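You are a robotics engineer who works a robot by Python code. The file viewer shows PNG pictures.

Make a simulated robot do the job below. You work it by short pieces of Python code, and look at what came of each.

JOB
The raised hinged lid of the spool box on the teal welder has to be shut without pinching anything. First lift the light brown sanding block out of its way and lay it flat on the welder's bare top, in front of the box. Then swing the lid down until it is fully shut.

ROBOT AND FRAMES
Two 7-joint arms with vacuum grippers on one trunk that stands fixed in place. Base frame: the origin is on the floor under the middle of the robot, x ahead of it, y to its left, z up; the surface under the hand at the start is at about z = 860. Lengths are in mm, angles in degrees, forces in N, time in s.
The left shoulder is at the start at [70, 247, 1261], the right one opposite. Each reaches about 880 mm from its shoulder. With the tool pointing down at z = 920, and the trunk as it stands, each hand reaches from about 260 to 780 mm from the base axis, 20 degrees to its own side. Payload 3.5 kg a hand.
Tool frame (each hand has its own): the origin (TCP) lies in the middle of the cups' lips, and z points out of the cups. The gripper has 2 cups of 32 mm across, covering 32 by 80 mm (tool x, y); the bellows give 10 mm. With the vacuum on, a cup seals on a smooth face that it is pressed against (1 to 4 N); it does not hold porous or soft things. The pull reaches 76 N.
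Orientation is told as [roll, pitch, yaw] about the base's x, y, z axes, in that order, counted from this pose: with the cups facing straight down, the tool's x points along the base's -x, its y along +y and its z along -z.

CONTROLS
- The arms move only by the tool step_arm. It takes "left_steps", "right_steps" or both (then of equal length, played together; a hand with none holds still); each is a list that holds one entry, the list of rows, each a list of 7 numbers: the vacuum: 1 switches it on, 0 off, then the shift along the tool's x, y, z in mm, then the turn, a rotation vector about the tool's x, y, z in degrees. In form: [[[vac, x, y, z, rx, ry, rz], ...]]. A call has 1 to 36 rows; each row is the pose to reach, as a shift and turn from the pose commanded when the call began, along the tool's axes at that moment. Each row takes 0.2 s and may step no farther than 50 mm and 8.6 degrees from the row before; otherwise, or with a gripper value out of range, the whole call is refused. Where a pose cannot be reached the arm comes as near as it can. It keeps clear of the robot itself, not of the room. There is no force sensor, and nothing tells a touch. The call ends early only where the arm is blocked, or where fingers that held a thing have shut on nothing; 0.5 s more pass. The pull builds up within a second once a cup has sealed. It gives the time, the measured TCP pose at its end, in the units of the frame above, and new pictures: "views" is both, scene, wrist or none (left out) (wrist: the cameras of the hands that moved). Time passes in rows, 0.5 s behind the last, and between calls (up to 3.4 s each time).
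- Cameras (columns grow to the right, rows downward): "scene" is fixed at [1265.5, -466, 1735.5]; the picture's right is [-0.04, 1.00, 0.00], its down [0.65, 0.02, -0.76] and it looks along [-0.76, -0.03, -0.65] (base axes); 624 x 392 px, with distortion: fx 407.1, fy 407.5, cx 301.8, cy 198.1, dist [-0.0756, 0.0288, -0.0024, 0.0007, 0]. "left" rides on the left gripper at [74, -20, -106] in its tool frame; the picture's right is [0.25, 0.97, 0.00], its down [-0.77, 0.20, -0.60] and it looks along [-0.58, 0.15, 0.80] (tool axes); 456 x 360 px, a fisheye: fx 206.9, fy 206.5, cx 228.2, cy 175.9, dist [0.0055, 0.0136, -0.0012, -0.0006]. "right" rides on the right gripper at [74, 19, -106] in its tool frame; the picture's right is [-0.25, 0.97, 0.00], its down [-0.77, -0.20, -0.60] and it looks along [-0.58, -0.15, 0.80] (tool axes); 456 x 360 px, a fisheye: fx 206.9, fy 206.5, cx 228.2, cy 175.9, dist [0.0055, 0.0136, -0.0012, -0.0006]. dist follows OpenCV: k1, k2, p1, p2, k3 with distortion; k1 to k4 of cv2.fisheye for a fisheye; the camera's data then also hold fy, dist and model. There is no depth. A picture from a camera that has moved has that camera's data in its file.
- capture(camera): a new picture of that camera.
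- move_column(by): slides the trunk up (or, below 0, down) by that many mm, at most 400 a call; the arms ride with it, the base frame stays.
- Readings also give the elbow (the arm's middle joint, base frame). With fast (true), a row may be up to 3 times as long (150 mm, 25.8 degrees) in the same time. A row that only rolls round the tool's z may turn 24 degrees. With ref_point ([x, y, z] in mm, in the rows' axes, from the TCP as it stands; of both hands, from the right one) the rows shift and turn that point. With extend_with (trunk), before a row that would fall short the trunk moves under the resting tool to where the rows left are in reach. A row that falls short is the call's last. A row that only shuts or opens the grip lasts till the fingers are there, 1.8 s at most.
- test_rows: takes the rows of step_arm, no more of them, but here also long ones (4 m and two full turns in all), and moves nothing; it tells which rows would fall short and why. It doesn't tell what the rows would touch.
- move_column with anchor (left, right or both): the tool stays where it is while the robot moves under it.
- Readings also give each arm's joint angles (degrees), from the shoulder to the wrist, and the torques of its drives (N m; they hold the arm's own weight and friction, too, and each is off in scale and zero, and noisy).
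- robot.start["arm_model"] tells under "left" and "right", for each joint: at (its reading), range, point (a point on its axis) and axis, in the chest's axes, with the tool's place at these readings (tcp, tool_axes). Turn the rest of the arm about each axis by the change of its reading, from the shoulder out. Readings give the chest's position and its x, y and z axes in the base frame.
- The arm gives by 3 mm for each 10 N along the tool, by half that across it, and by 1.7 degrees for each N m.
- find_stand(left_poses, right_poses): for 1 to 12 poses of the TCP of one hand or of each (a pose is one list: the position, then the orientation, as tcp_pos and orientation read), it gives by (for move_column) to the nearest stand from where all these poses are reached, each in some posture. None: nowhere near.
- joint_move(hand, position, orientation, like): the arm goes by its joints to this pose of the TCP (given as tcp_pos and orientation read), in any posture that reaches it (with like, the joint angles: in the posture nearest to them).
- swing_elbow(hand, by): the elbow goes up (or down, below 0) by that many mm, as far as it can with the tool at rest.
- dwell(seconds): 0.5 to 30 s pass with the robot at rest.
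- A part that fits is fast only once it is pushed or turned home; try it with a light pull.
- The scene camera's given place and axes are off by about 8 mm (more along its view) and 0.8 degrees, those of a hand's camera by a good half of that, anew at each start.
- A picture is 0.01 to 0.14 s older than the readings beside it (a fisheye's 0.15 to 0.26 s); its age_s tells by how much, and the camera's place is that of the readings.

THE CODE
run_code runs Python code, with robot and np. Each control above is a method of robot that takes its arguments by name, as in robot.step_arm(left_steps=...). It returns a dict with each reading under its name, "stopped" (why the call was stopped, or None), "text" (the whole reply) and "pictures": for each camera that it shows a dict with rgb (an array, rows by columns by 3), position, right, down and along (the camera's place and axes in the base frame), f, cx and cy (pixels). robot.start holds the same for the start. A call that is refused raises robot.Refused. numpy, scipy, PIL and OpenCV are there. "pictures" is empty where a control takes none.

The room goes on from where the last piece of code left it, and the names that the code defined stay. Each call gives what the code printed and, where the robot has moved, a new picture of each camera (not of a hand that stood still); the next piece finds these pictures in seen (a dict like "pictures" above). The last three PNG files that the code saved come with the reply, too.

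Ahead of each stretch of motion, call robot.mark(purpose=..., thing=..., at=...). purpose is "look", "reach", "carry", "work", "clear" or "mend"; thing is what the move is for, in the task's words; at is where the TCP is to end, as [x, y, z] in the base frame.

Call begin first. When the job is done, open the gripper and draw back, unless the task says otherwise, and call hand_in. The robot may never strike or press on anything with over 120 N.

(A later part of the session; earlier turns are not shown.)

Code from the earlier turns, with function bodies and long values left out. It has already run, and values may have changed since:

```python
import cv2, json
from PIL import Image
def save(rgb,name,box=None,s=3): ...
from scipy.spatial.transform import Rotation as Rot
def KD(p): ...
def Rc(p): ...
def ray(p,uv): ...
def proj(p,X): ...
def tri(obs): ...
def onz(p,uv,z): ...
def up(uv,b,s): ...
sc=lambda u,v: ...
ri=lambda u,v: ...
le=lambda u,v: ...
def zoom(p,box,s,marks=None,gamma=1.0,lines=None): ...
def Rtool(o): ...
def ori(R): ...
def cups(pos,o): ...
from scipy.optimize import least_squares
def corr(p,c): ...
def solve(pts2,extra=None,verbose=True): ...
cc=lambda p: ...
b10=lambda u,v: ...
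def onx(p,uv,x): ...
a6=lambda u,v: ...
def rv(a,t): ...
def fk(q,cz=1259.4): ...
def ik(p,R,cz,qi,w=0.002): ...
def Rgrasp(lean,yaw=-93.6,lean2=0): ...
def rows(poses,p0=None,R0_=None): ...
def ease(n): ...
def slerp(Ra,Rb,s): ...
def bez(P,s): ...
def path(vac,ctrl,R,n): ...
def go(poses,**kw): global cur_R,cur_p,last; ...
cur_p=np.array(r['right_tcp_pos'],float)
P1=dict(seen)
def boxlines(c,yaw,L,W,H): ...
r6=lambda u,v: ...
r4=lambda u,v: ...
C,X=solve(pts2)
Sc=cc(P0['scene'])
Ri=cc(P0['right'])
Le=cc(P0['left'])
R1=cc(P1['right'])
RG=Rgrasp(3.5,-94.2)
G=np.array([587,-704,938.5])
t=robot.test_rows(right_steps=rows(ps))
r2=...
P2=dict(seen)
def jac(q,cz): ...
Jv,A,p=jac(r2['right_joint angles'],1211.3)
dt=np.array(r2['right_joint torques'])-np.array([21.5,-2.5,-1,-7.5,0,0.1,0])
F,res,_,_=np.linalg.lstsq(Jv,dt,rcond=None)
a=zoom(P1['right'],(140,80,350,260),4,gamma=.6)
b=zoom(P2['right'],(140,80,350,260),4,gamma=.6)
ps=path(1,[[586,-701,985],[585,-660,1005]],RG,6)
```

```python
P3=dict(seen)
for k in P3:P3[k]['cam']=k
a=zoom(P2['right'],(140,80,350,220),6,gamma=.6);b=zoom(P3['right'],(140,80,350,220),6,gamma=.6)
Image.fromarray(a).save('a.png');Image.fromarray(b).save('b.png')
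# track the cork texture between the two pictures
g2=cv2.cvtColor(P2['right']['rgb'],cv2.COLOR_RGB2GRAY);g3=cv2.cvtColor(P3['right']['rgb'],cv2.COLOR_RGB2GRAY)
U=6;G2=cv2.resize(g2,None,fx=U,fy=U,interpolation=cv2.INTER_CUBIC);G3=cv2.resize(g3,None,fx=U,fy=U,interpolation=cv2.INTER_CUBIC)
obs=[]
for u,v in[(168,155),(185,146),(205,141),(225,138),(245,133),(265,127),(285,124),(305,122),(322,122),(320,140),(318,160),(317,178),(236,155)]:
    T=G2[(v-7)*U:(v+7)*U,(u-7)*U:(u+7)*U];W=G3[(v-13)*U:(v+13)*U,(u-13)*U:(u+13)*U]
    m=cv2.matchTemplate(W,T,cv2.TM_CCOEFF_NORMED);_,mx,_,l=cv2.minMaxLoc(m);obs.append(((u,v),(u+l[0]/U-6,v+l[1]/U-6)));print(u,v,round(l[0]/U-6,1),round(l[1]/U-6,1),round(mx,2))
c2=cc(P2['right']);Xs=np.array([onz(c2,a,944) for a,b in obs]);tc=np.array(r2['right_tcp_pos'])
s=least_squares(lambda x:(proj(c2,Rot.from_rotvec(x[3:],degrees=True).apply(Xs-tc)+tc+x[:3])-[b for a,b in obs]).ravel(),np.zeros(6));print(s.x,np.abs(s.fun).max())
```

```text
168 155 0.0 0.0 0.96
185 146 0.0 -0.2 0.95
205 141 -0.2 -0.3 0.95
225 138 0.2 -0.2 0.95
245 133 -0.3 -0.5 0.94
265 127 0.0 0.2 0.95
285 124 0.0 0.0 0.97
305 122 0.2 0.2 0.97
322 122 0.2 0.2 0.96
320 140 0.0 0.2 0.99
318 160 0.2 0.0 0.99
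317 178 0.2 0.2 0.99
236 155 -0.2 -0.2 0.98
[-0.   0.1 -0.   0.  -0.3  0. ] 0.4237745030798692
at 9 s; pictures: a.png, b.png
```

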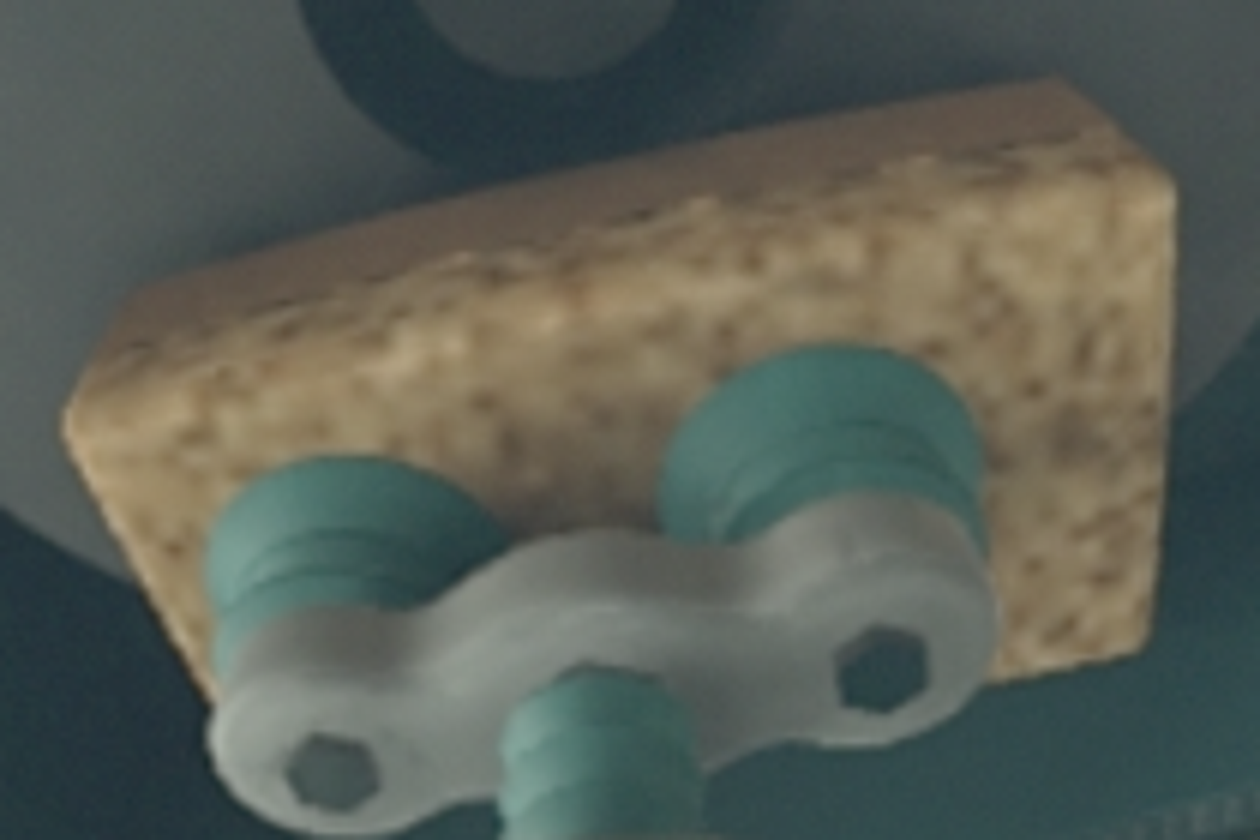

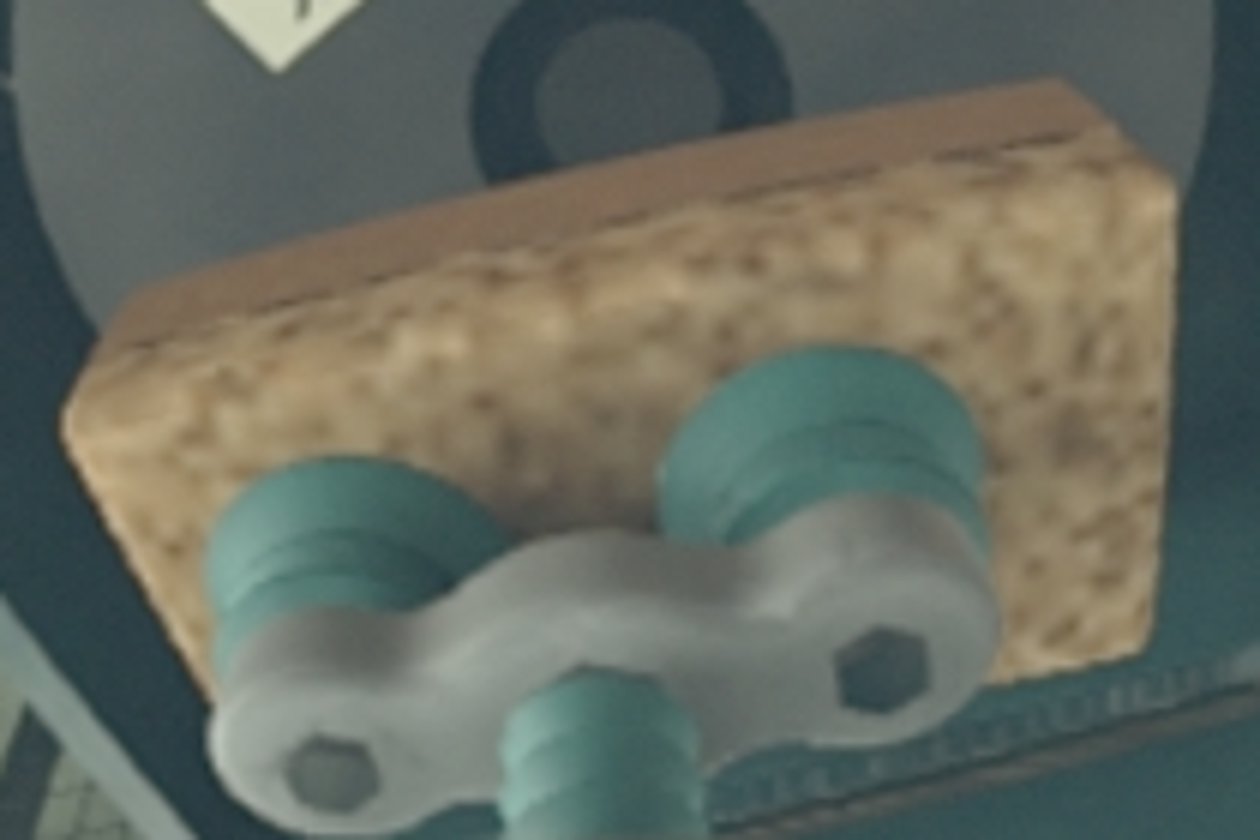

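```python
Xb=np.array([onz(R1,r6(*uv)[1],z) for uv,z in(((310,775),942.5),((994,648),942.5),((995,952),942.5),((322,716),915.5),((932,582),915.5))])
ub=[up(uv,(140,80),6) for uv in[(62,420),(1177,185),(1150,650),(130,295),(1058,78)]]
s=least_squares(lambda x:(proj(c2,Rot.from_rotvec(x[3:],degrees=True).apply(Xb-tc)+tc+x[:3])-ub).ravel(),np.zeros(6));print(s.x,s.fun)
# rectified top views for texture matching
def rect(p,z,x0=535,y0=-750,w=120,h=85,s=6):
    xs,ys=np.meshgrid(x0+np.arange(w*s)/s,y0+np.arange(h*s)/s);uv=proj(p,np.c_[xs.ravel(),ys.ravel(),np.full(xs.size,z)]).astype(np.float32)
    return cv2.remap(cv2.cvtColor(p['rgb'],cv2.COLOR_RGB2GRAY),uv[:,0].reshape(xs.shape),uv[:,1].reshape(xs.shape),cv2.INTER_CUBIC).astype(np.float32)
c3=dict(c2);c3['rgb']=P3['right']['rgb']
A_=rect(R1,944);B_=rect(c3,944);hp=lambda a:cv2.GaussianBlur(a,(0,0),3)-cv2.GaussianBlur(a,(0,0),14)
A_,B_=hp(A_),hp(B_);Xa=[];Ub=[]
for x,y in[(552,-682),(565,-683),(578,-684),(590,-685),(602,-686),(615,-686),(630,-688),(642,-690),(640,-702),(640,-712),(586,-698)]:
    u,v=int((x-535)*6),int((y+750)*6);m=cv2.matchTemplate(B_[v-48:v+48,u-48:u+48],A_[v-27:v+27,u-27:u+27],cv2.TM_CCOEFF_NORMED);_,mx,_,l=cv2.minMaxLoc(m);d=(np.array(l)-21)/6;print(x,y,d,round(mx,2))
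print('label in grip picture',proj(c2,X['lab1']),'seen ~ (141.5,64)')
print('welder top',tri([(Sc,up((1115,556),(110,100),4)),(Ri,up((960,250),(90,20),4)),(Le,up((838,267),(0,20),5))]))
```

```text
[-1.1  0.2 -2.2  1.  -2.   0.9] [-0.2 -1.  -0.3  0.3 -0.5 -0.3 -0.   1.5  1.1 -0.5]
552 -682 [0.3 2. ] 0.98
565 -683 [0.3 2.3] 0.79
578 -684 [0.  1.8] 0.95
590 -685 [0.  2.3] 0.91
602 -686 [0.  2.2] 0.94
615 -686 [-0.3  2. ] 0.87
630 -688 [-0.3  2.2] 0.96
642 -690 [-0.3  2.2] 0.96
640 -702 [-0.2  2.2] 0.98
640 -712 [-0.2  2. ] 0.98
586 -698 [0.3 2.3] 0.64
label in grip picture [[139.7  64.6]] seen ~ (141.5,64)
welder top (array([ 443.7, -241.4,  860.5]), [0.4, 2.8, 2.6])
at 9 s; pictures: none, as the robot has not moved
```

```python
RP=Rgrasp(0.5,-92);PL=np.array([590,-365,885.])
ps=path(1,[[587,-520,1025],[590,-365,1040],[590,-365,950],[590,-365,892]],RP,14)+[(1,PL+[0,0,3],RP),(1,PL,RP)]
print(np.array([p for v,p,R in ps]))
t=robot.test_rows(right_steps=rows(ps));print(t['text'])
if 'every row' in t['text']: r4=go(ps)
```

```text
[[ 585.2 -643.8 1007.3]
 [ 585.6 -616.5 1010.8]
 [ 586.2 -580.4 1014.7]
 [ 586.9 -538.9 1017.4]
 [ 587.6 -496.  1017.2]
 [ 588.3 -455.9 1012.5]
 [ 588.9 -422.2 1002.3]
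 [ 589.4 -396.9  986.9]
 [ 589.7 -380.2  967.8]
 [ 589.9 -370.8  947.1]
 [ 590.  -366.6  927.4]
 [ 590.  -365.3  910.8]
 [ 590.  -365.   898.8]
 [ 590.  -365.   892. ]
 [ 590.  -365.   888. ]
 [ 590.  -365.   885. ]]
every row is in reach
clock: 12.3
left_tcp_pos: [380.2, -70.2, 1324.7]
left_orientation: [-0.1, -0.2, 0.1]
left_joint angles: [159.9, -8.8, 66.6, 80.4, 66.6, -73.7, 0.2]
left_joint torques: [8.32, 12.06, 3.91, -8.59, -0.03, 0.08, -0.15]
left_elbow: [202.4, 162.4, 1535.7]
right_tcp_pos: [589.1, -361.9, 888.6]
right_orientation: [-0.1, -0.8, -92.1]
right_joint angles: [116.1, 4.4, -16.2, 85.2, -13.9, -30.7, 88.2]
right_joint torques: [-21.85, 1.98, 4.76, 12.65, -0.72, -0.01, 0.05]
right_elbow: [401.1, -282.1, 1343.1]
right joints allow a turn about the tool's z of: [130.0, -300.0]
trunk travel left (down, up): [-707.0, 133.0]
chest position: [-1.7, 1.9, 1212.3]
chest axes: [[1.0, 0.0, 0.001], [0.0, 1.0, -0.0009], [-0.001, 0.0009, 1.0]] 
stopped None
aim [ 590. -365.  885.] [  0.   -0.5 -92. ] err [-0.9  3.1  3.6]
at 12 s; pictures: scene, right
```

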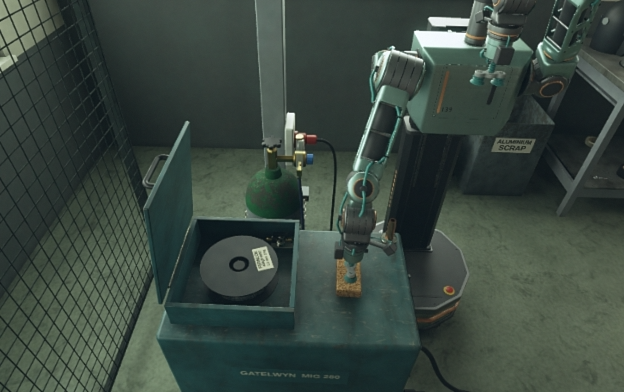

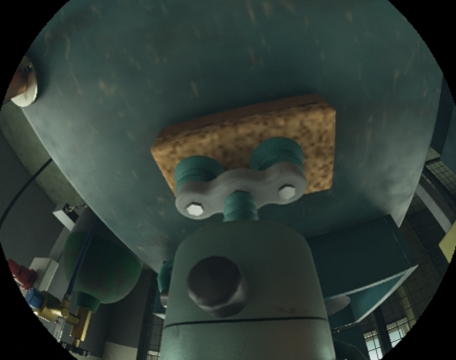

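```python
P4=dict(seen)
for k in P4:P4[k]['cam']=k
print('lid far top',onx(Sc,a6(80,597),748),onx(Sc,a6(107,598),748))
print('lid far bottom',onx(Sc,a6(170,1163),748),onx(Sc,a6(193,1163),748))
print('lid near top',onx(Sc,a6(335,66),449),onx(Sc,a6(358,70),449))
r4p=lambda u,v:up((u,v),(50,0),4)
print('hinge end',tri([(Sc,a6(233,1060)),(R1,r4p(1243,717))]))
print('lid far bottom inner',tri([(Sc,a6(193,1163)),(R1,r4p(1345,700))]))
print('post',onx(Sc,(262,130),90),onx(Sc,(286,100),90))
HY,HZ=-806.,936.;TH=9.5
def lidR(th): return Rot.from_euler('x',th,degrees=True).as_matrix()
def lidP(th,x,r,n): return np.array([0,HY,HZ])+lidR(th)@[x,r,n]
YAW=-60
def lidpose(th,phi,dn=0,dr=0,dx=0,x=493,r=268):
    Rl0=Rtool([0,0,YAW]);Rl=Rl0@Rot.from_rotvec([0,-phi,0],degrees=True).as_matrix()
    c=np.array([x+dx,r+dr,TH+dn])+16*Rl0[:,0]-16*Rl[:,0]
    return lidP(th,*c),lidR(th)@Rl
q=np.array(r4['right_joint angles'])
for a in[(81.7,75,14,65,-15),(81.7,75,12,0),(81.7,75,0,0),(72,58),(63,38),(54,18),(44,0),(30,0),(15,0),(0,0)]:
    p,R=lidpose(*a);q,e=ik(p,R,1331,q);J=fk(q,1331);print(a,p,ori(R),q,round(e,1),'elbow',J[2][3],'wrist',J[2][5])
def lidlines(th):
    L=[]
    for n in(0.5,TH):
        c=[lidP(th,449,4,n),lidP(th,748,4,n),lidP(th,748,306,n),lidP(th,449,306,n)];L+=[(c[i],c[(i+1)%4]) for i in range(4)]
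    return L
Image.fromarray(zoom(cc(P4['scene']),(130,110,400,340),5,lines=lidlines(81.7),gamma=.7)).save('a.png')
Image.fromarray(zoom(Ri,(90,100,250,290),5,lines=lidlines(81.7),gamma=.7)).save('b.png')
```

```text
lid far top [ 748.  -772.1 1236.5] [ 748.  -763.8 1236.5]
lid far bottom [ 748.  -814.3  941.9] [ 748.  -805.2  942.6]
lid near top [ 449.  -769.3 1243.3] [ 449.  -760.4 1241.7]
hinge end (array([ 705.8, -797.8,  947.7]), [3.2, 3.2])
lid far bottom inner (array([ 750.5, -803.3,  945.8]), [0.5, 0.5])
post [  90.  -642.7 1000.9] [  90.  -559.3 1114. ]
(81.7, 75, 14, 65, -15) [ 472.1 -795.  1281.3] [ 29.8   4.7 -82.5] [147.8  58.3 -31.8  39.5 -30.1 -69.7  50.1] 0.0 elbow [ 185.2 -558.8 1464. ] wrist [ 380.3 -820.7 1445.7]
(81.7, 75, 12, 0) [ 487.1 -802.4 1216.7] [ 29.8   4.7 -82.5] [135.7  61.9 -22.4  36.4 -27.8 -66.   46.4] 0.0 elbow [ 201.1 -566.9 1423.9] wrist [ 395.3 -828.1 1381.1]
(81.7, 75, 0, 0) [ 487.1 -790.5 1215. ] [ 29.8   4.7 -82.5] [140.2  59.7 -28.6  42.8 -29.4 -61.8  47.5] 0.0 elbow [ 198.4 -562.2 1442.1] wrist [ 395.3 -816.3 1379.3]
(72, 58) [ 489.2 -743.1 1204.2] [ 28.9  10.  -74.4] [141.3  58.8 -27.7  48.2 -32.7 -65.7  46.1] 0.0 elbow [ 199.8 -559.2 1448.7] wrist [ 408.7 -795.8 1368. ]
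(63, 38) [ 491.3 -700.2 1186.2] [ 28.1  19.2 -65.3] [134.4  61.5 -14.6  46.  -30.6 -77.8  43.1] 0.0 elbow [ 208.3 -563.9 1424. ] wrist [ 432.8 -787.7 1344.4]
(54, 18) [ 492.6 -659.8 1161.9] [ 27.5  29.  -57.1] [122.6  62.6   1.7  43.1 -24.5 -89.4  38.1] 0.0 elbow [ 226.4 -562.8 1394.1] wrist [ 463.3 -776.1 1309.2]
(44, 0) [ 493.  -619.8 1129. ] [ 25.8  37.  -51.2] [112.4  60.8  11.4  42.7 -20.5 -95.4  34.7] 0.0 elbow [ 248.2 -554.9 1371.4] wrist [ 493.  -751.8 1265.7]
(30, 0) [ 493.  -578.7 1078.2] [ 16.1  25.7 -56.3] [125.7  49.3 -14.6  67.1 -18.5 -67.4  28.7] 0.0 elbow [ 272.2 -522.2 1439.2] wrist [ 493.  -673.7 1242.8]
(15, 0) [ 493.  -549.6 1014.5] [  7.6  13.  -59.1] [122.5  38.2 -19.3  80.6 -12.6 -43.8  26.1] 0.0 elbow [ 317.5 -475.3 1453.7] wrist [ 493.  -598.8 1198.1]
(0, 0) [ 493.  -538.   945.5] [  0.   0. -60.] [113.3  29.5 -17.5  85.5  -5.7 -24.6  28.9] 0.0 elbow [ 363.6 -430.2 1425. ] wrist [ 493.  -538.  1135.5]
at 12 s; pictures: a.png, b.png
```

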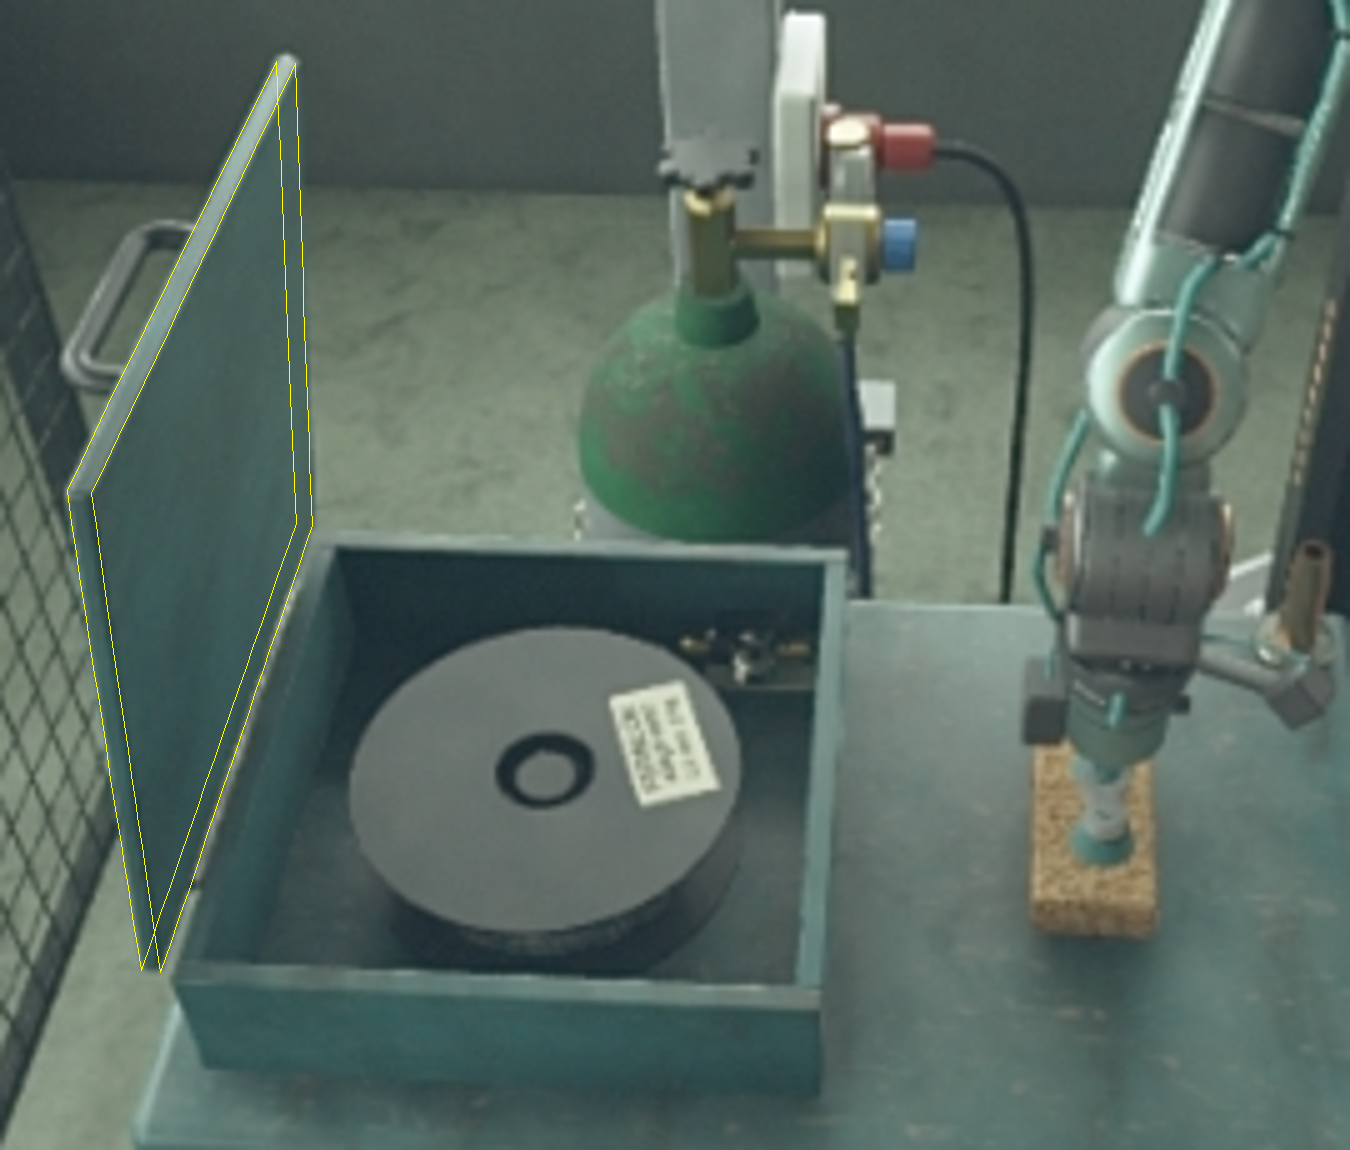

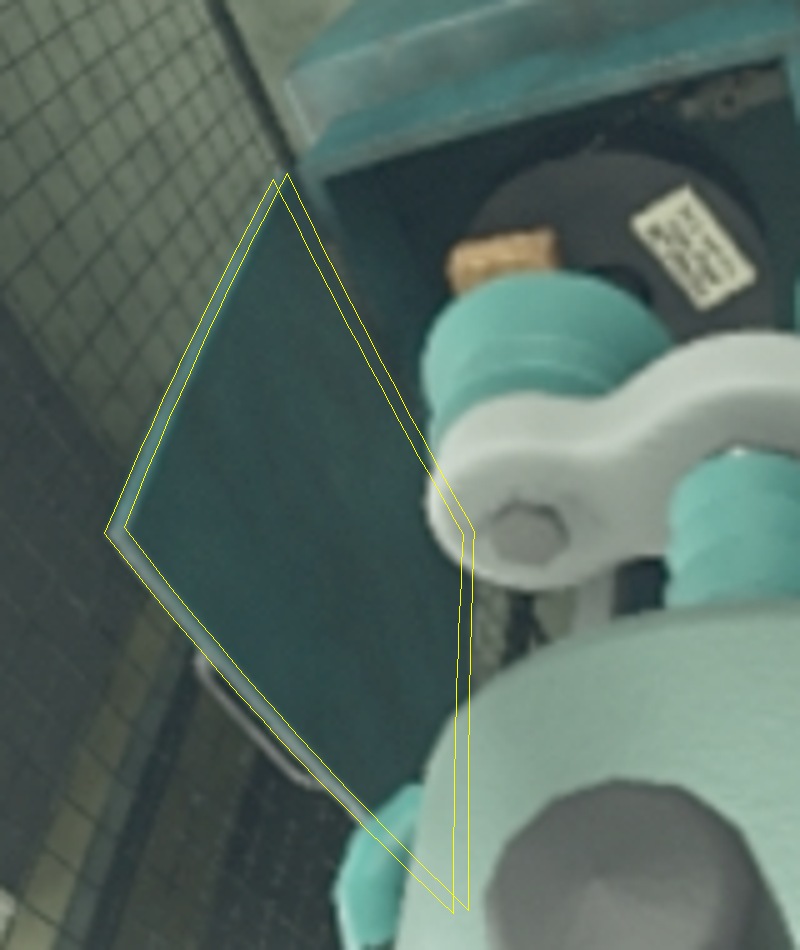

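```python
def postlines(x):
    c=[(x,-642),(x,-562),(x-80,-562),(x-80,-642)]
    return [([a,b,600],[a,b,1500]) for a,b in c]
Image.fromarray(zoom(cc(P4['right']),(0,170,170,360),6,lines=postlines(90),gamma=.5)).save('a.png')
Image.fromarray(zoom(Ri,(120,0,260,70),8,lines=postlines(90),gamma=.7)).save('b.png')
Image.fromarray(zoom(cc(P4['left']) if 'left' in P4 else Le,(50,0,230,70),6,lines=postlines(90),gamma=.6)).save('c.png')
```

```text
at 12 s; pictures: a.png, b.png, c.png
```

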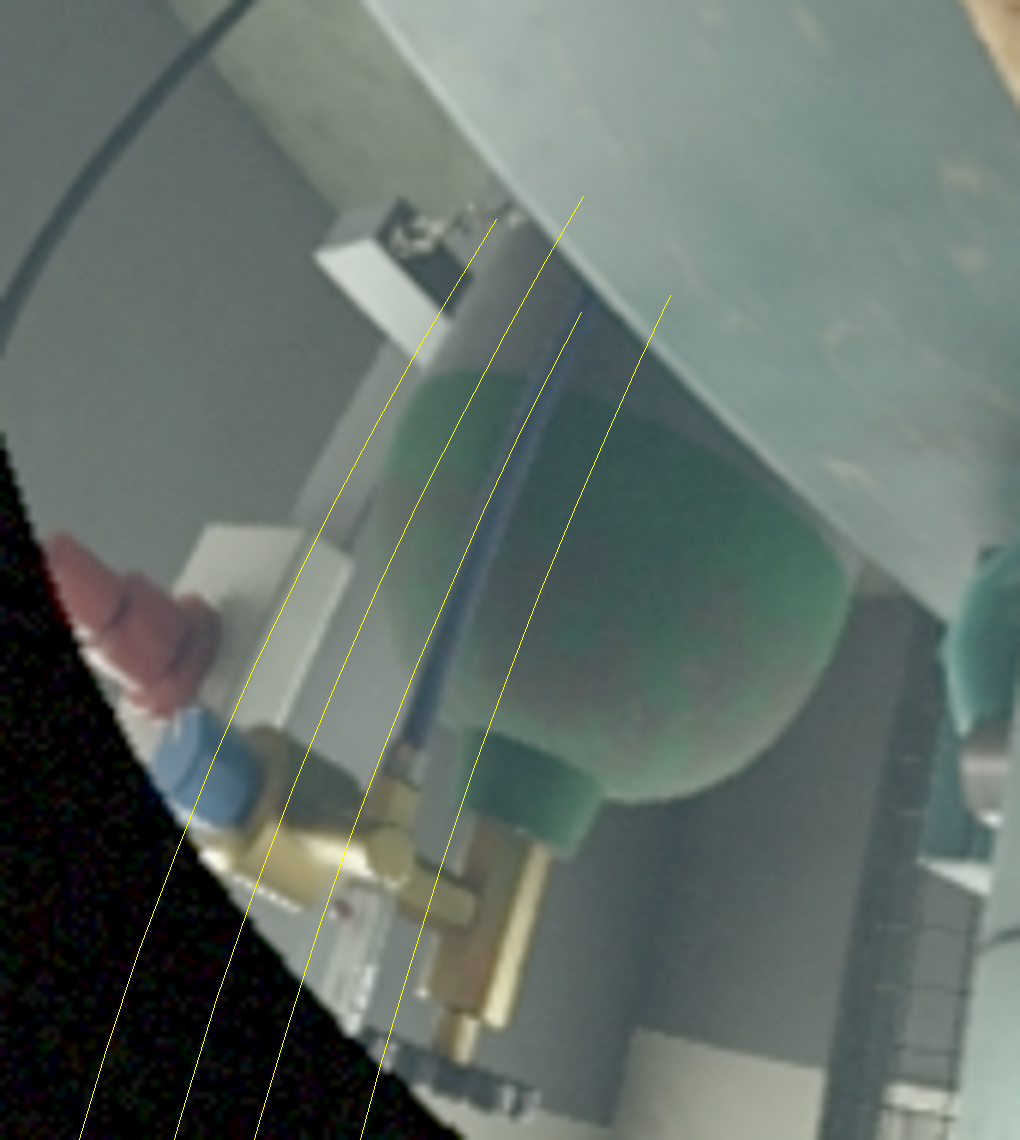

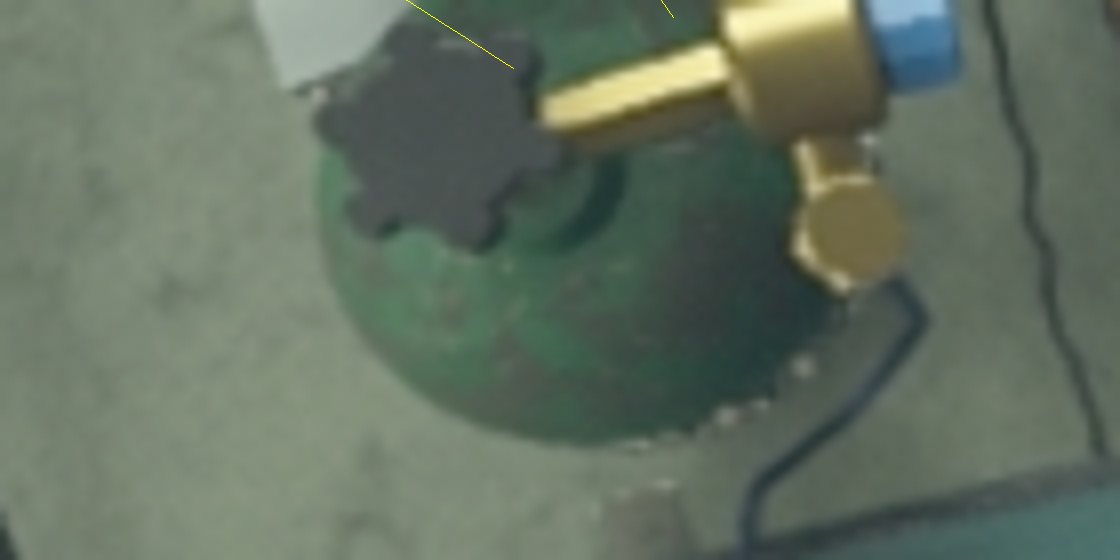

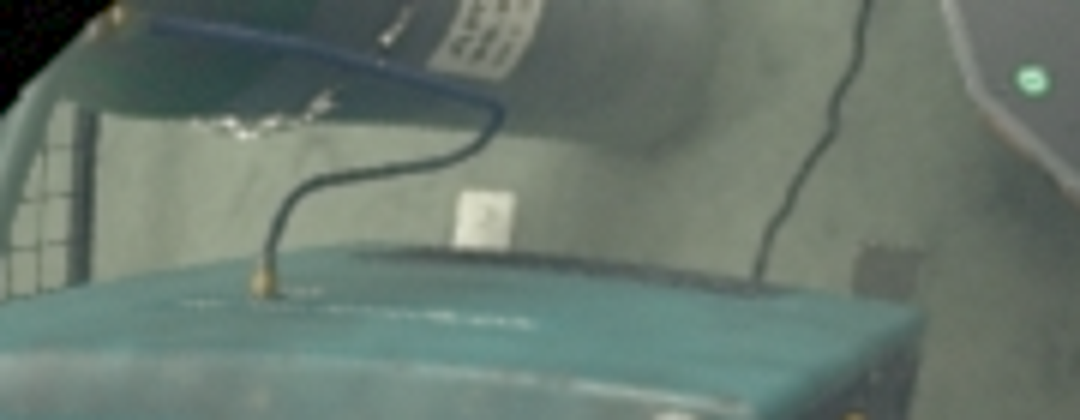

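```python
robot.mark(purpose='clear',thing='light brown sanding block',at=[590,-365,1008])
r5=go([(0,PL,RP),(0,PL+[0,0,1],RP),(0,PL+[0,0,3],RP)])
if r5['right_joint torques'][0]>10:
    r6=robot.move_column(by=120);print(r6['text'])
```

```text
clock: 13.6
left_tcp_pos: [381.7, -72.8, 1323.6]
left_orientation: [0.0, -0.1, 0.1]
left_joint angles: [160.0, -8.8, 66.6, 80.4, 66.6, -73.8, 0.2]
left_joint torques: [8.89, 11.55, 3.45, -9.01, -0.08, 0.05, -0.17]
left_elbow: [202.4, 162.4, 1535.7]
right_tcp_pos: [589.2, -363.1, 886.8]
right_orientation: [-0.2, -0.3, -92.2]
right_joint angles: [116.4, 4.7, -16.2, 85.5, -14.1, -30.7, 88.0]
right_joint torques: [21.87, -0.74, -2.24, -4.2, 0.07, -0.09, -0.05]
right_elbow: [401.3, -285.4, 1343.1]
right joints allow a turn about the tool's z of: [130.0, -300.0]
trunk travel left (down, up): [-707.0, 133.0]
chest position: [0.1, -0.4, 1210.8]
chest axes: [[1.0, 0.0, 0.0], [0.0, 1.0, 0.0001], [0.0, -0.0001, 1.0]] 
stopped None
aim [ 590. -365.  888.] [  0.   -0.5 -92. ] err [-0.8  1.9 -1.2]
clock: 15.6
left_tcp_pos: [381.5, -70.9, 1443.7]
left_orientation: [-0.1, 0.0, 0.1]
left_joint angles: [159.8, -8.7, 66.8, 80.5, 66.8, -73.5, 0.2]
left_joint torques: [9.59, 10.71, 3.52, -9.2, -0.13, 0.01, -0.22]
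left_elbow: [204.3, 165.3, 1655.5]
right_tcp_pos: [590.4, -364.1, 1007.5]
right_orientation: [-0.2, -0.3, -92.2]
right_joint angles: [116.2, 4.5, -16.6, 85.3, -14.7, -30.6, 88.3]
right_joint torques: [23.41, -2.12, -2.08, -4.02, -0.02, -0.01, -0.04]
right_elbow: [400.6, -283.0, 1458.8]
trunk travel left (down, up): [-827.0, 13.0]
chest position: [1.1, 0.8, 1331.3]
chest axes: [[1.0, 0.0, -0.0007], [0.0, 1.0, 0.0], [0.0007, 0.0, 1.0]]
at 16 s; pictures: scene, right, left
```

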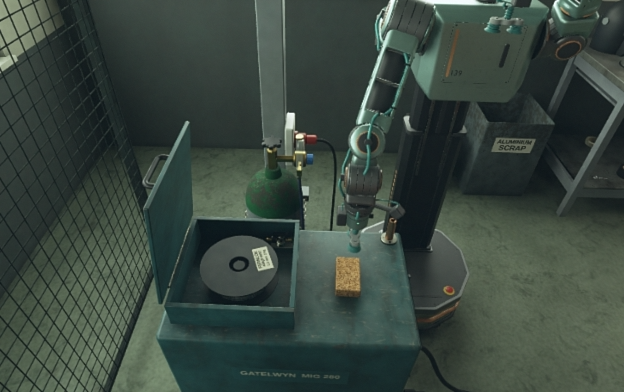

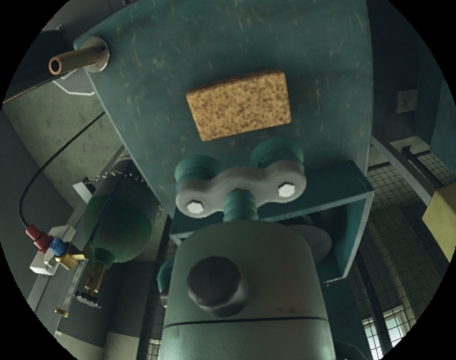

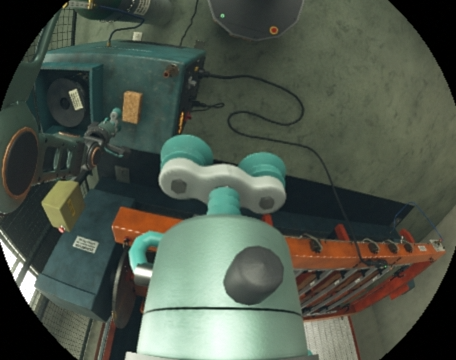

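```python
cur_p=cur_p+[0,0,120]
def toolpts():
    t=np.linspace(0,2*np.pi,16,endpoint=False);L=[]
    for s in(-24,24):
        for z,r in((0,16),(-10,13),(-20,13),(-32,13)):L.append(np.c_[r*np.cos(t),r*np.sin(t)+s,z+0*t])
    for z,r in((-55,29),(-80,29),(-110,35),(-140,40)):L.append(np.c_[r*np.cos(t),r*np.sin(t),z+0*t])
    L.append([[44,0,-75],[60,19,-90],[85,19,-90],[90,19,-120],[74,0,-100],[74,38,-100]]);return np.vstack(L)
TP=toolpts()
def clear(p,R,th=81.7):
    W=(TP@R.T+p-[0,HY,HZ])@lidR(th);out=[]
    for lo,hi in(([449,0,0],[748,307,TH]),([541,268,TH],[658,286,48])):
        out.append(np.linalg.norm(np.maximum(0,np.maximum(lo-W,W-hi)),axis=1).min())
    return np.array(out)
pa,Ra=lidpose(81.7,75,13,58,-4)
ps=path(0,[[560,-450,1190],[495,-680,1335],[484,-790,1320],pa],Ra,18)
for v,p,R in ps:print(p,clear(p,R))
pc,_=lidpose(81.7,75,0,0)
t=robot.test_rows(right_steps=rows(ps+[(0,*lidpose(*a)) for a in[(81.7,75,10,0),(72,58),(63,38),(54,18),(44,0),(30,0),(15,0),(0,0)]]));print(t['text'])
if 'every row' in t['text']:
    robot.mark(purpose='reach',thing='raised hinged lid of the spool box',at=pc.round().tolist())
    r7=go(ps)
```

```text
[ 587.4 -372.4 1022.9] [357.6 367.1]
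[ 583.  -385.5 1046.2] [340.7 350.6]
[ 576.7 -405.3 1076.2] [316.9 328.4]
[ 568.4 -432.2 1110.8] [288.3 302. ]
[ 558.4 -466.  1147.5] [257.5 273.6]
[ 547.3 -505.5 1184. ] [224.5 238.8]
[ 535.7 -548.9 1218. ] [184.6 201.4]
[ 524.2 -593.7 1247.4] [149.1 167.9]
[ 513.7 -637.5 1270.8] [110.2 133.6]
[ 504.6 -677.8 1287.4] [ 78.  110.1]
[ 497.2 -712.8 1297.4] [57.2 98. ]
[ 491.7 -741.2 1301.3] [48.4 93.9]
[ 487.9 -762.8 1300.3] [43.3 91.8]
[ 485.5 -777.7 1295.9] [38.9 87.2]
[ 484.2 -787.1 1289.8] [34.1 81.5]
[ 483.5 -792.1 1283.4] [29.3 76. ]
[ 483.2 -794.3 1277.9] [25.2 71.5]
[ 483.1 -795.  1274.2] [22.5 68.6]
every row is in reach
Traceback (most recent call last):
  File "code21", line 22, in <module>
    r7=go(ps)
  File "code9", line 15, in go
    r=robot.step_arm(right_steps=rows(poses),**kw); last=r; LOG.append(r)
Refused: row 5 steps farther than a row can; nothing moved
at 16 s; pictures: scene
```

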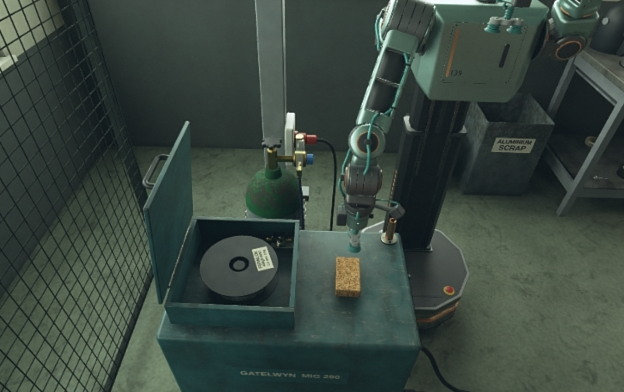

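```python
ps=path(0,[[560,-450,1180],[495,-680,1320],[484,-790,1312],pa],Ra,22)
print(np.linalg.norm(np.diff([cur_p]+[p for v,p,R in ps],axis=0),axis=1),min(clear(p,R).min() for v,p,R in ps))
robot.mark(purpose='reach',thing='raised hinged lid of the spool box',at=pc.round().tolist())
r7=go(ps)
```

```text
[12.4 19.2 25.6 31.4 36.5 40.7 43.7 45.3 45.4 44.  41.1 37.1 32.3 27.
 21.8 16.9 12.6  9.2  6.7  5.   3.7  2.4] 22.525107477960212
clock: 20.5
left_tcp_pos: [382.5, -72.7, 1443.2]
left_orientation: [0.0, -0.1, 0.1]
left_joint angles: [159.9, -8.8, 66.6, 80.3, 66.8, -73.7, 0.0]
left_joint torques: [9.39, 11.1, 3.43, -9.28, -0.04, 0.01, -0.19]
left_elbow: [202.9, 160.8, 1653.2]
right_tcp_pos: [482.1, -796.1, 1274.3]
right_orientation: [29.4, 5.3, -82.7]
right_joint angles: [143.1, 59.2, -26.9, 36.0, -29.9, -71.0, 51.0]
right_joint torques: [12.09, -18.49, 2.63, -6.8, -0.61, 0.36, -0.02]
right_elbow: [195.4, -562.6, 1448.8]
right joints allow a turn about the tool's z of: [190.0, -240.0]
trunk travel left (down, up): [-827.0, 13.0]
chest position: [-0.2, -0.6, 1331.1]
chest axes: [[1.0, 0.0, -0.0001], [0.0, 1.0, 0.0006], [0.0001, -0.0006, 1.0]] 
stopped None
aim [ 483.1 -795.  1274.2] [ 29.8   4.7 -82.5] err [-1.  -1.1  0.1]
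at 21 s; pictures: scene, right
```

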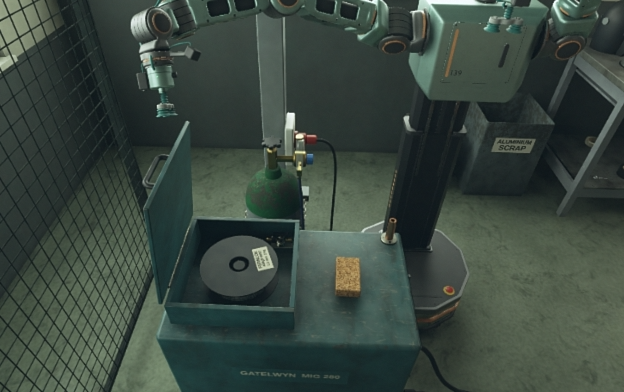

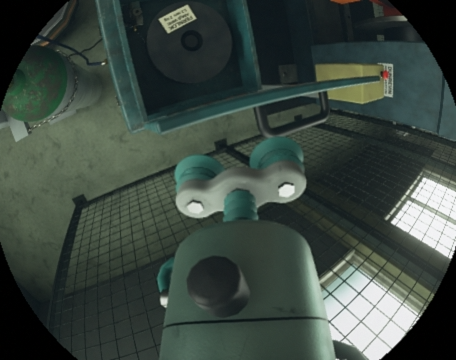

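```python
P7=dict(seen)
for k in P7:P7[k]['cam']=k
def hl(th):
    c=[lidP(th,549,277,TH),lidP(th,549,277,44),lidP(th,649,277,44),lidP(th,649,277,TH)];return [(c[i],c[i+1]) for i in range(3)]
Image.fromarray(zoom(cc(P7['right']),(110,40,400,200),5,lines=lidlines(81.7)+hl(81.7),marks=cups(pc,ori(Ra)),gamma=.6)).save('a.png')
Image.fromarray(zoom(cc(P7['scene']),(120,70,230,230),6,lines=lidlines(81.7)+hl(81.7),marks=cups(r7['right_tcp_pos'],r7['right_orientation']),gamma=.7)).save('b.png')
```

```text
at 21 s; pictures: a.png, b.png
```

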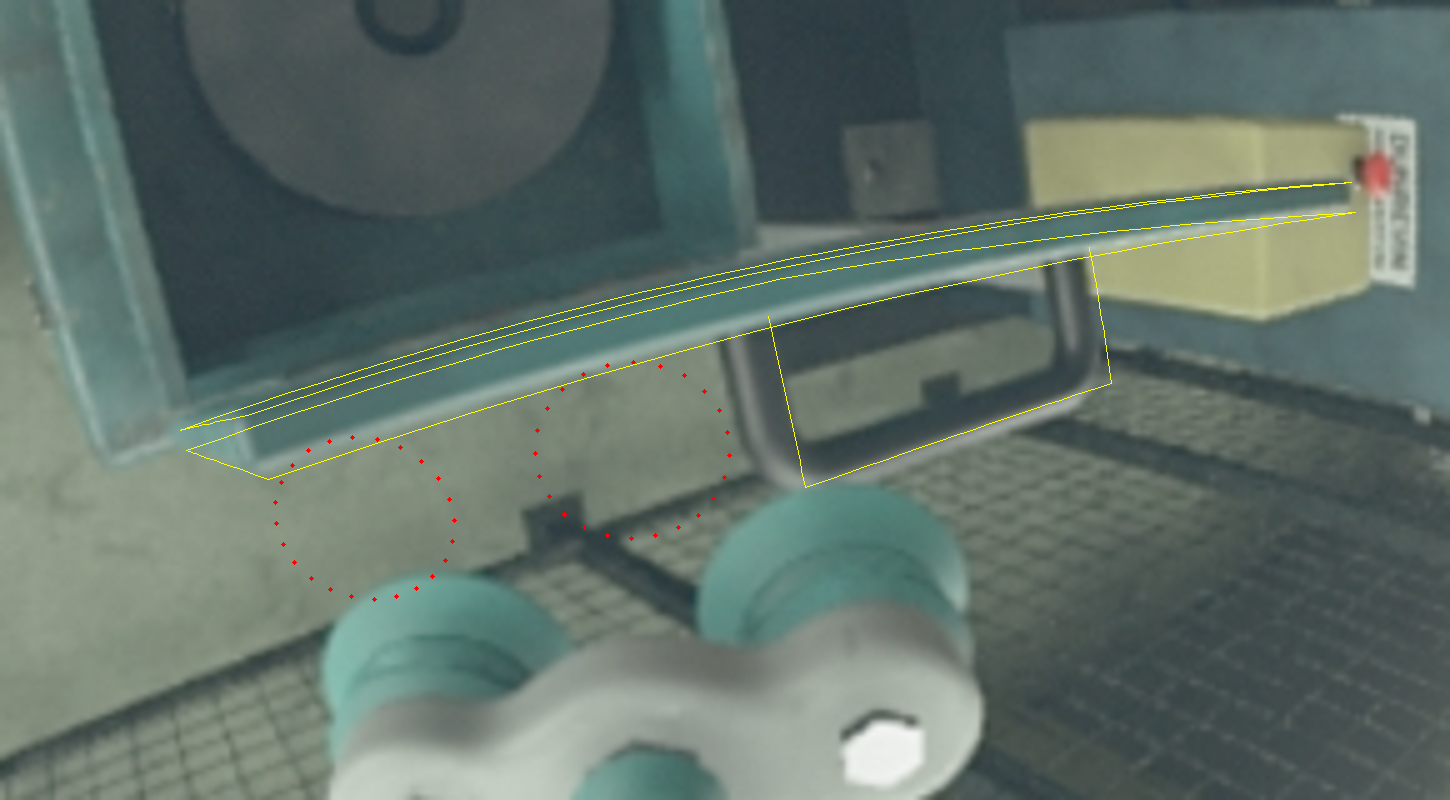

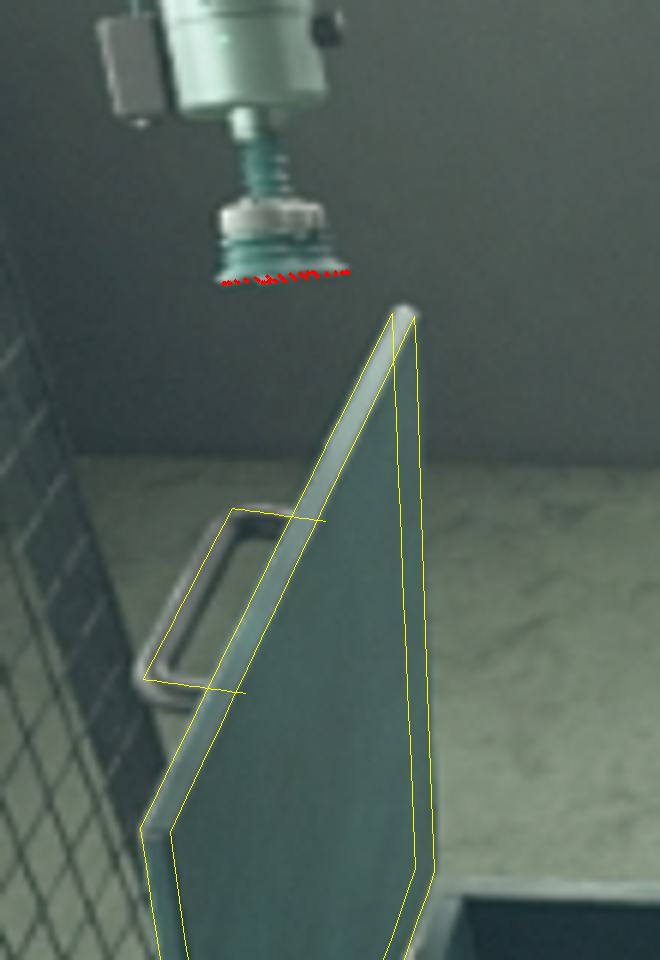

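```python
XL=491
ps=[(0,*lidpose(81.7,75,dn,dr,dx,x=XL)) for dn,dr,dx in[(13,50,-2),(12,36,-1),(11,20,0),(9,8,0),(5,1,0),(0,0,0)]]
ths=[80.3,78.5,76,73,70,67,64,61,58,55,52,49,46,43.5,41.5,40]
for th in ths:
    phi=float(np.interp(th,[43.5,46,49,54,63,72,78.5,81.7],[0,2,7,18,38,58,71,75]))
    ps.append((1 if phi<5 else 0,*lidpose(th,phi,x=XL)))
print([clear(p,R,th) for (v,p,R),th in zip(ps,[81.7]*6+ths)])
t=robot.test_rows(right_steps=rows(ps));print(t['text'])
if 'every row' in t['text']:
    robot.mark(purpose='work',thing='hinged lid of the spool box',at=lidpose(0,0,x=XL)[0].round().tolist())
    r8=go(ps)
```

```text
[array([17.1, 61.9]), array([12. , 49.5]), array([11. , 36.3]), array([ 9. , 28.3]), array([ 5. , 24.3]), array([ 0. , 23.9]), array([ 0. , 23.3]), array([ 0. , 22.7]), array([ 0. , 21.3]), array([ 0. , 19.7]), array([ 0. , 18.3]), array([ 0., 17.]), array([ 0., 16.]), array([ 0. , 15.2]), array([ 0. , 14.5]), array([ 0., 14.]), array([ 0. , 13.7]), array([ 0. , 13.4]), array([ 0. , 13.4]), array([ 0. , 13.4]), array([ 0. , 13.4]), array([ 0. , 13.4])]
every row is in reach
clock: 25.4
left_tcp_pos: [379.8, -72.7, 1445.1]
left_orientation: [0.0, -0.1, 0.1]
left_joint angles: [159.9, -8.9, 66.6, 80.3, 66.8, -73.8, 0.0]
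left_joint torques: [8.77, 11.87, 3.84, -8.56, 0.0, 0.11, -0.18]
left_elbow: [197.9, 162.1, 1653.3]
right_tcp_pos: [491.1, -605.0, 1114.9]
right_orientation: [22.7, 33.9, -53.0]
right_joint angles: [119.0, 58.3, -0.8, 51.3, -27.1, -86.3, 38.4]
right_joint torques: [15.95, -9.37, 3.67, -5.64, -0.66, -0.21, -0.02]
right_elbow: [247.8, -552.1, 1396.2]
right joints allow a turn about the tool's z of: [220.0, -260.0]
trunk travel left (down, up): [-827.0, 13.0]
chest position: [-0.3, -0.1, 1331.1]
chest axes: [[1.0, 0.0, 0.0], [0.0, 1.0, 0.0002], [0.0, -0.0002, 1.0]] 
stopped None
aim [ 491.  -606.8 1115.5] [ 22.8  33.8 -53. ] err [ 0.1  1.8 -0.6]
at 25 s; pictures: scene, right
```

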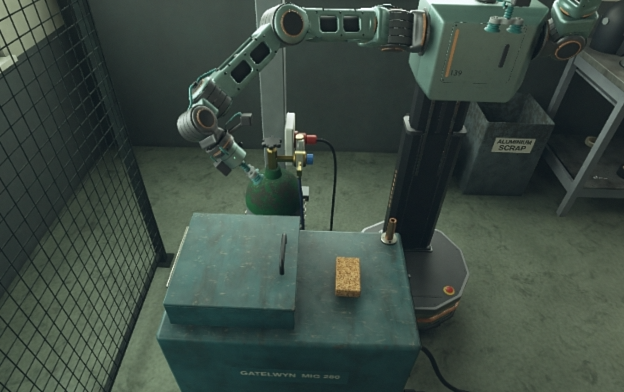

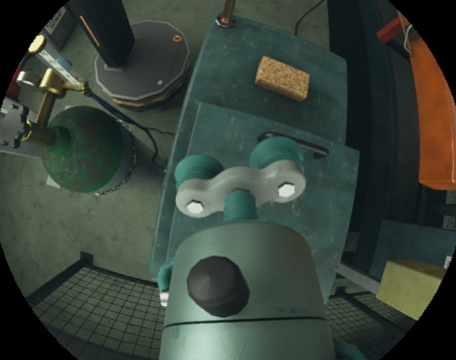

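```python
P8=dict(seen);P8.update(robot.capture(camera='left')['pictures'])
for k in P8:P8[k]['cam']=k
bl2=boxlines([597,-372,889],-2,112,62,29)
a=zoom(cc(P8['scene']),(150,200,380,340),6,gamma=.6);b=zoom(cc(P8['scene']),(150,200,380,340),6,lines=lidlines(0)+bl2,gamma=.6)
Image.fromarray(np.vstack([a,b])).save('a.png')
a=zoom(cc(P8['left']),(10,30,170,170),5,gamma=.6);b=zoom(cc(P8['left']),(10,30,170,170),5,lines=lidlines(0),gamma=.6)
Image.fromarray(np.hstack([a,b])).save('b.png')
a=zoom(cc(P8['right']),(135,40,375,310),4,gamma=.6);b=zoom(cc(P8['right']),(135,40,375,310),4,lines=lidlines(0),gamma=.6)
Image.fromarray(np.hstack([a,b])).save('c.png')
```

```text
at 25 s; pictures: a.png, b.png, c.png
```

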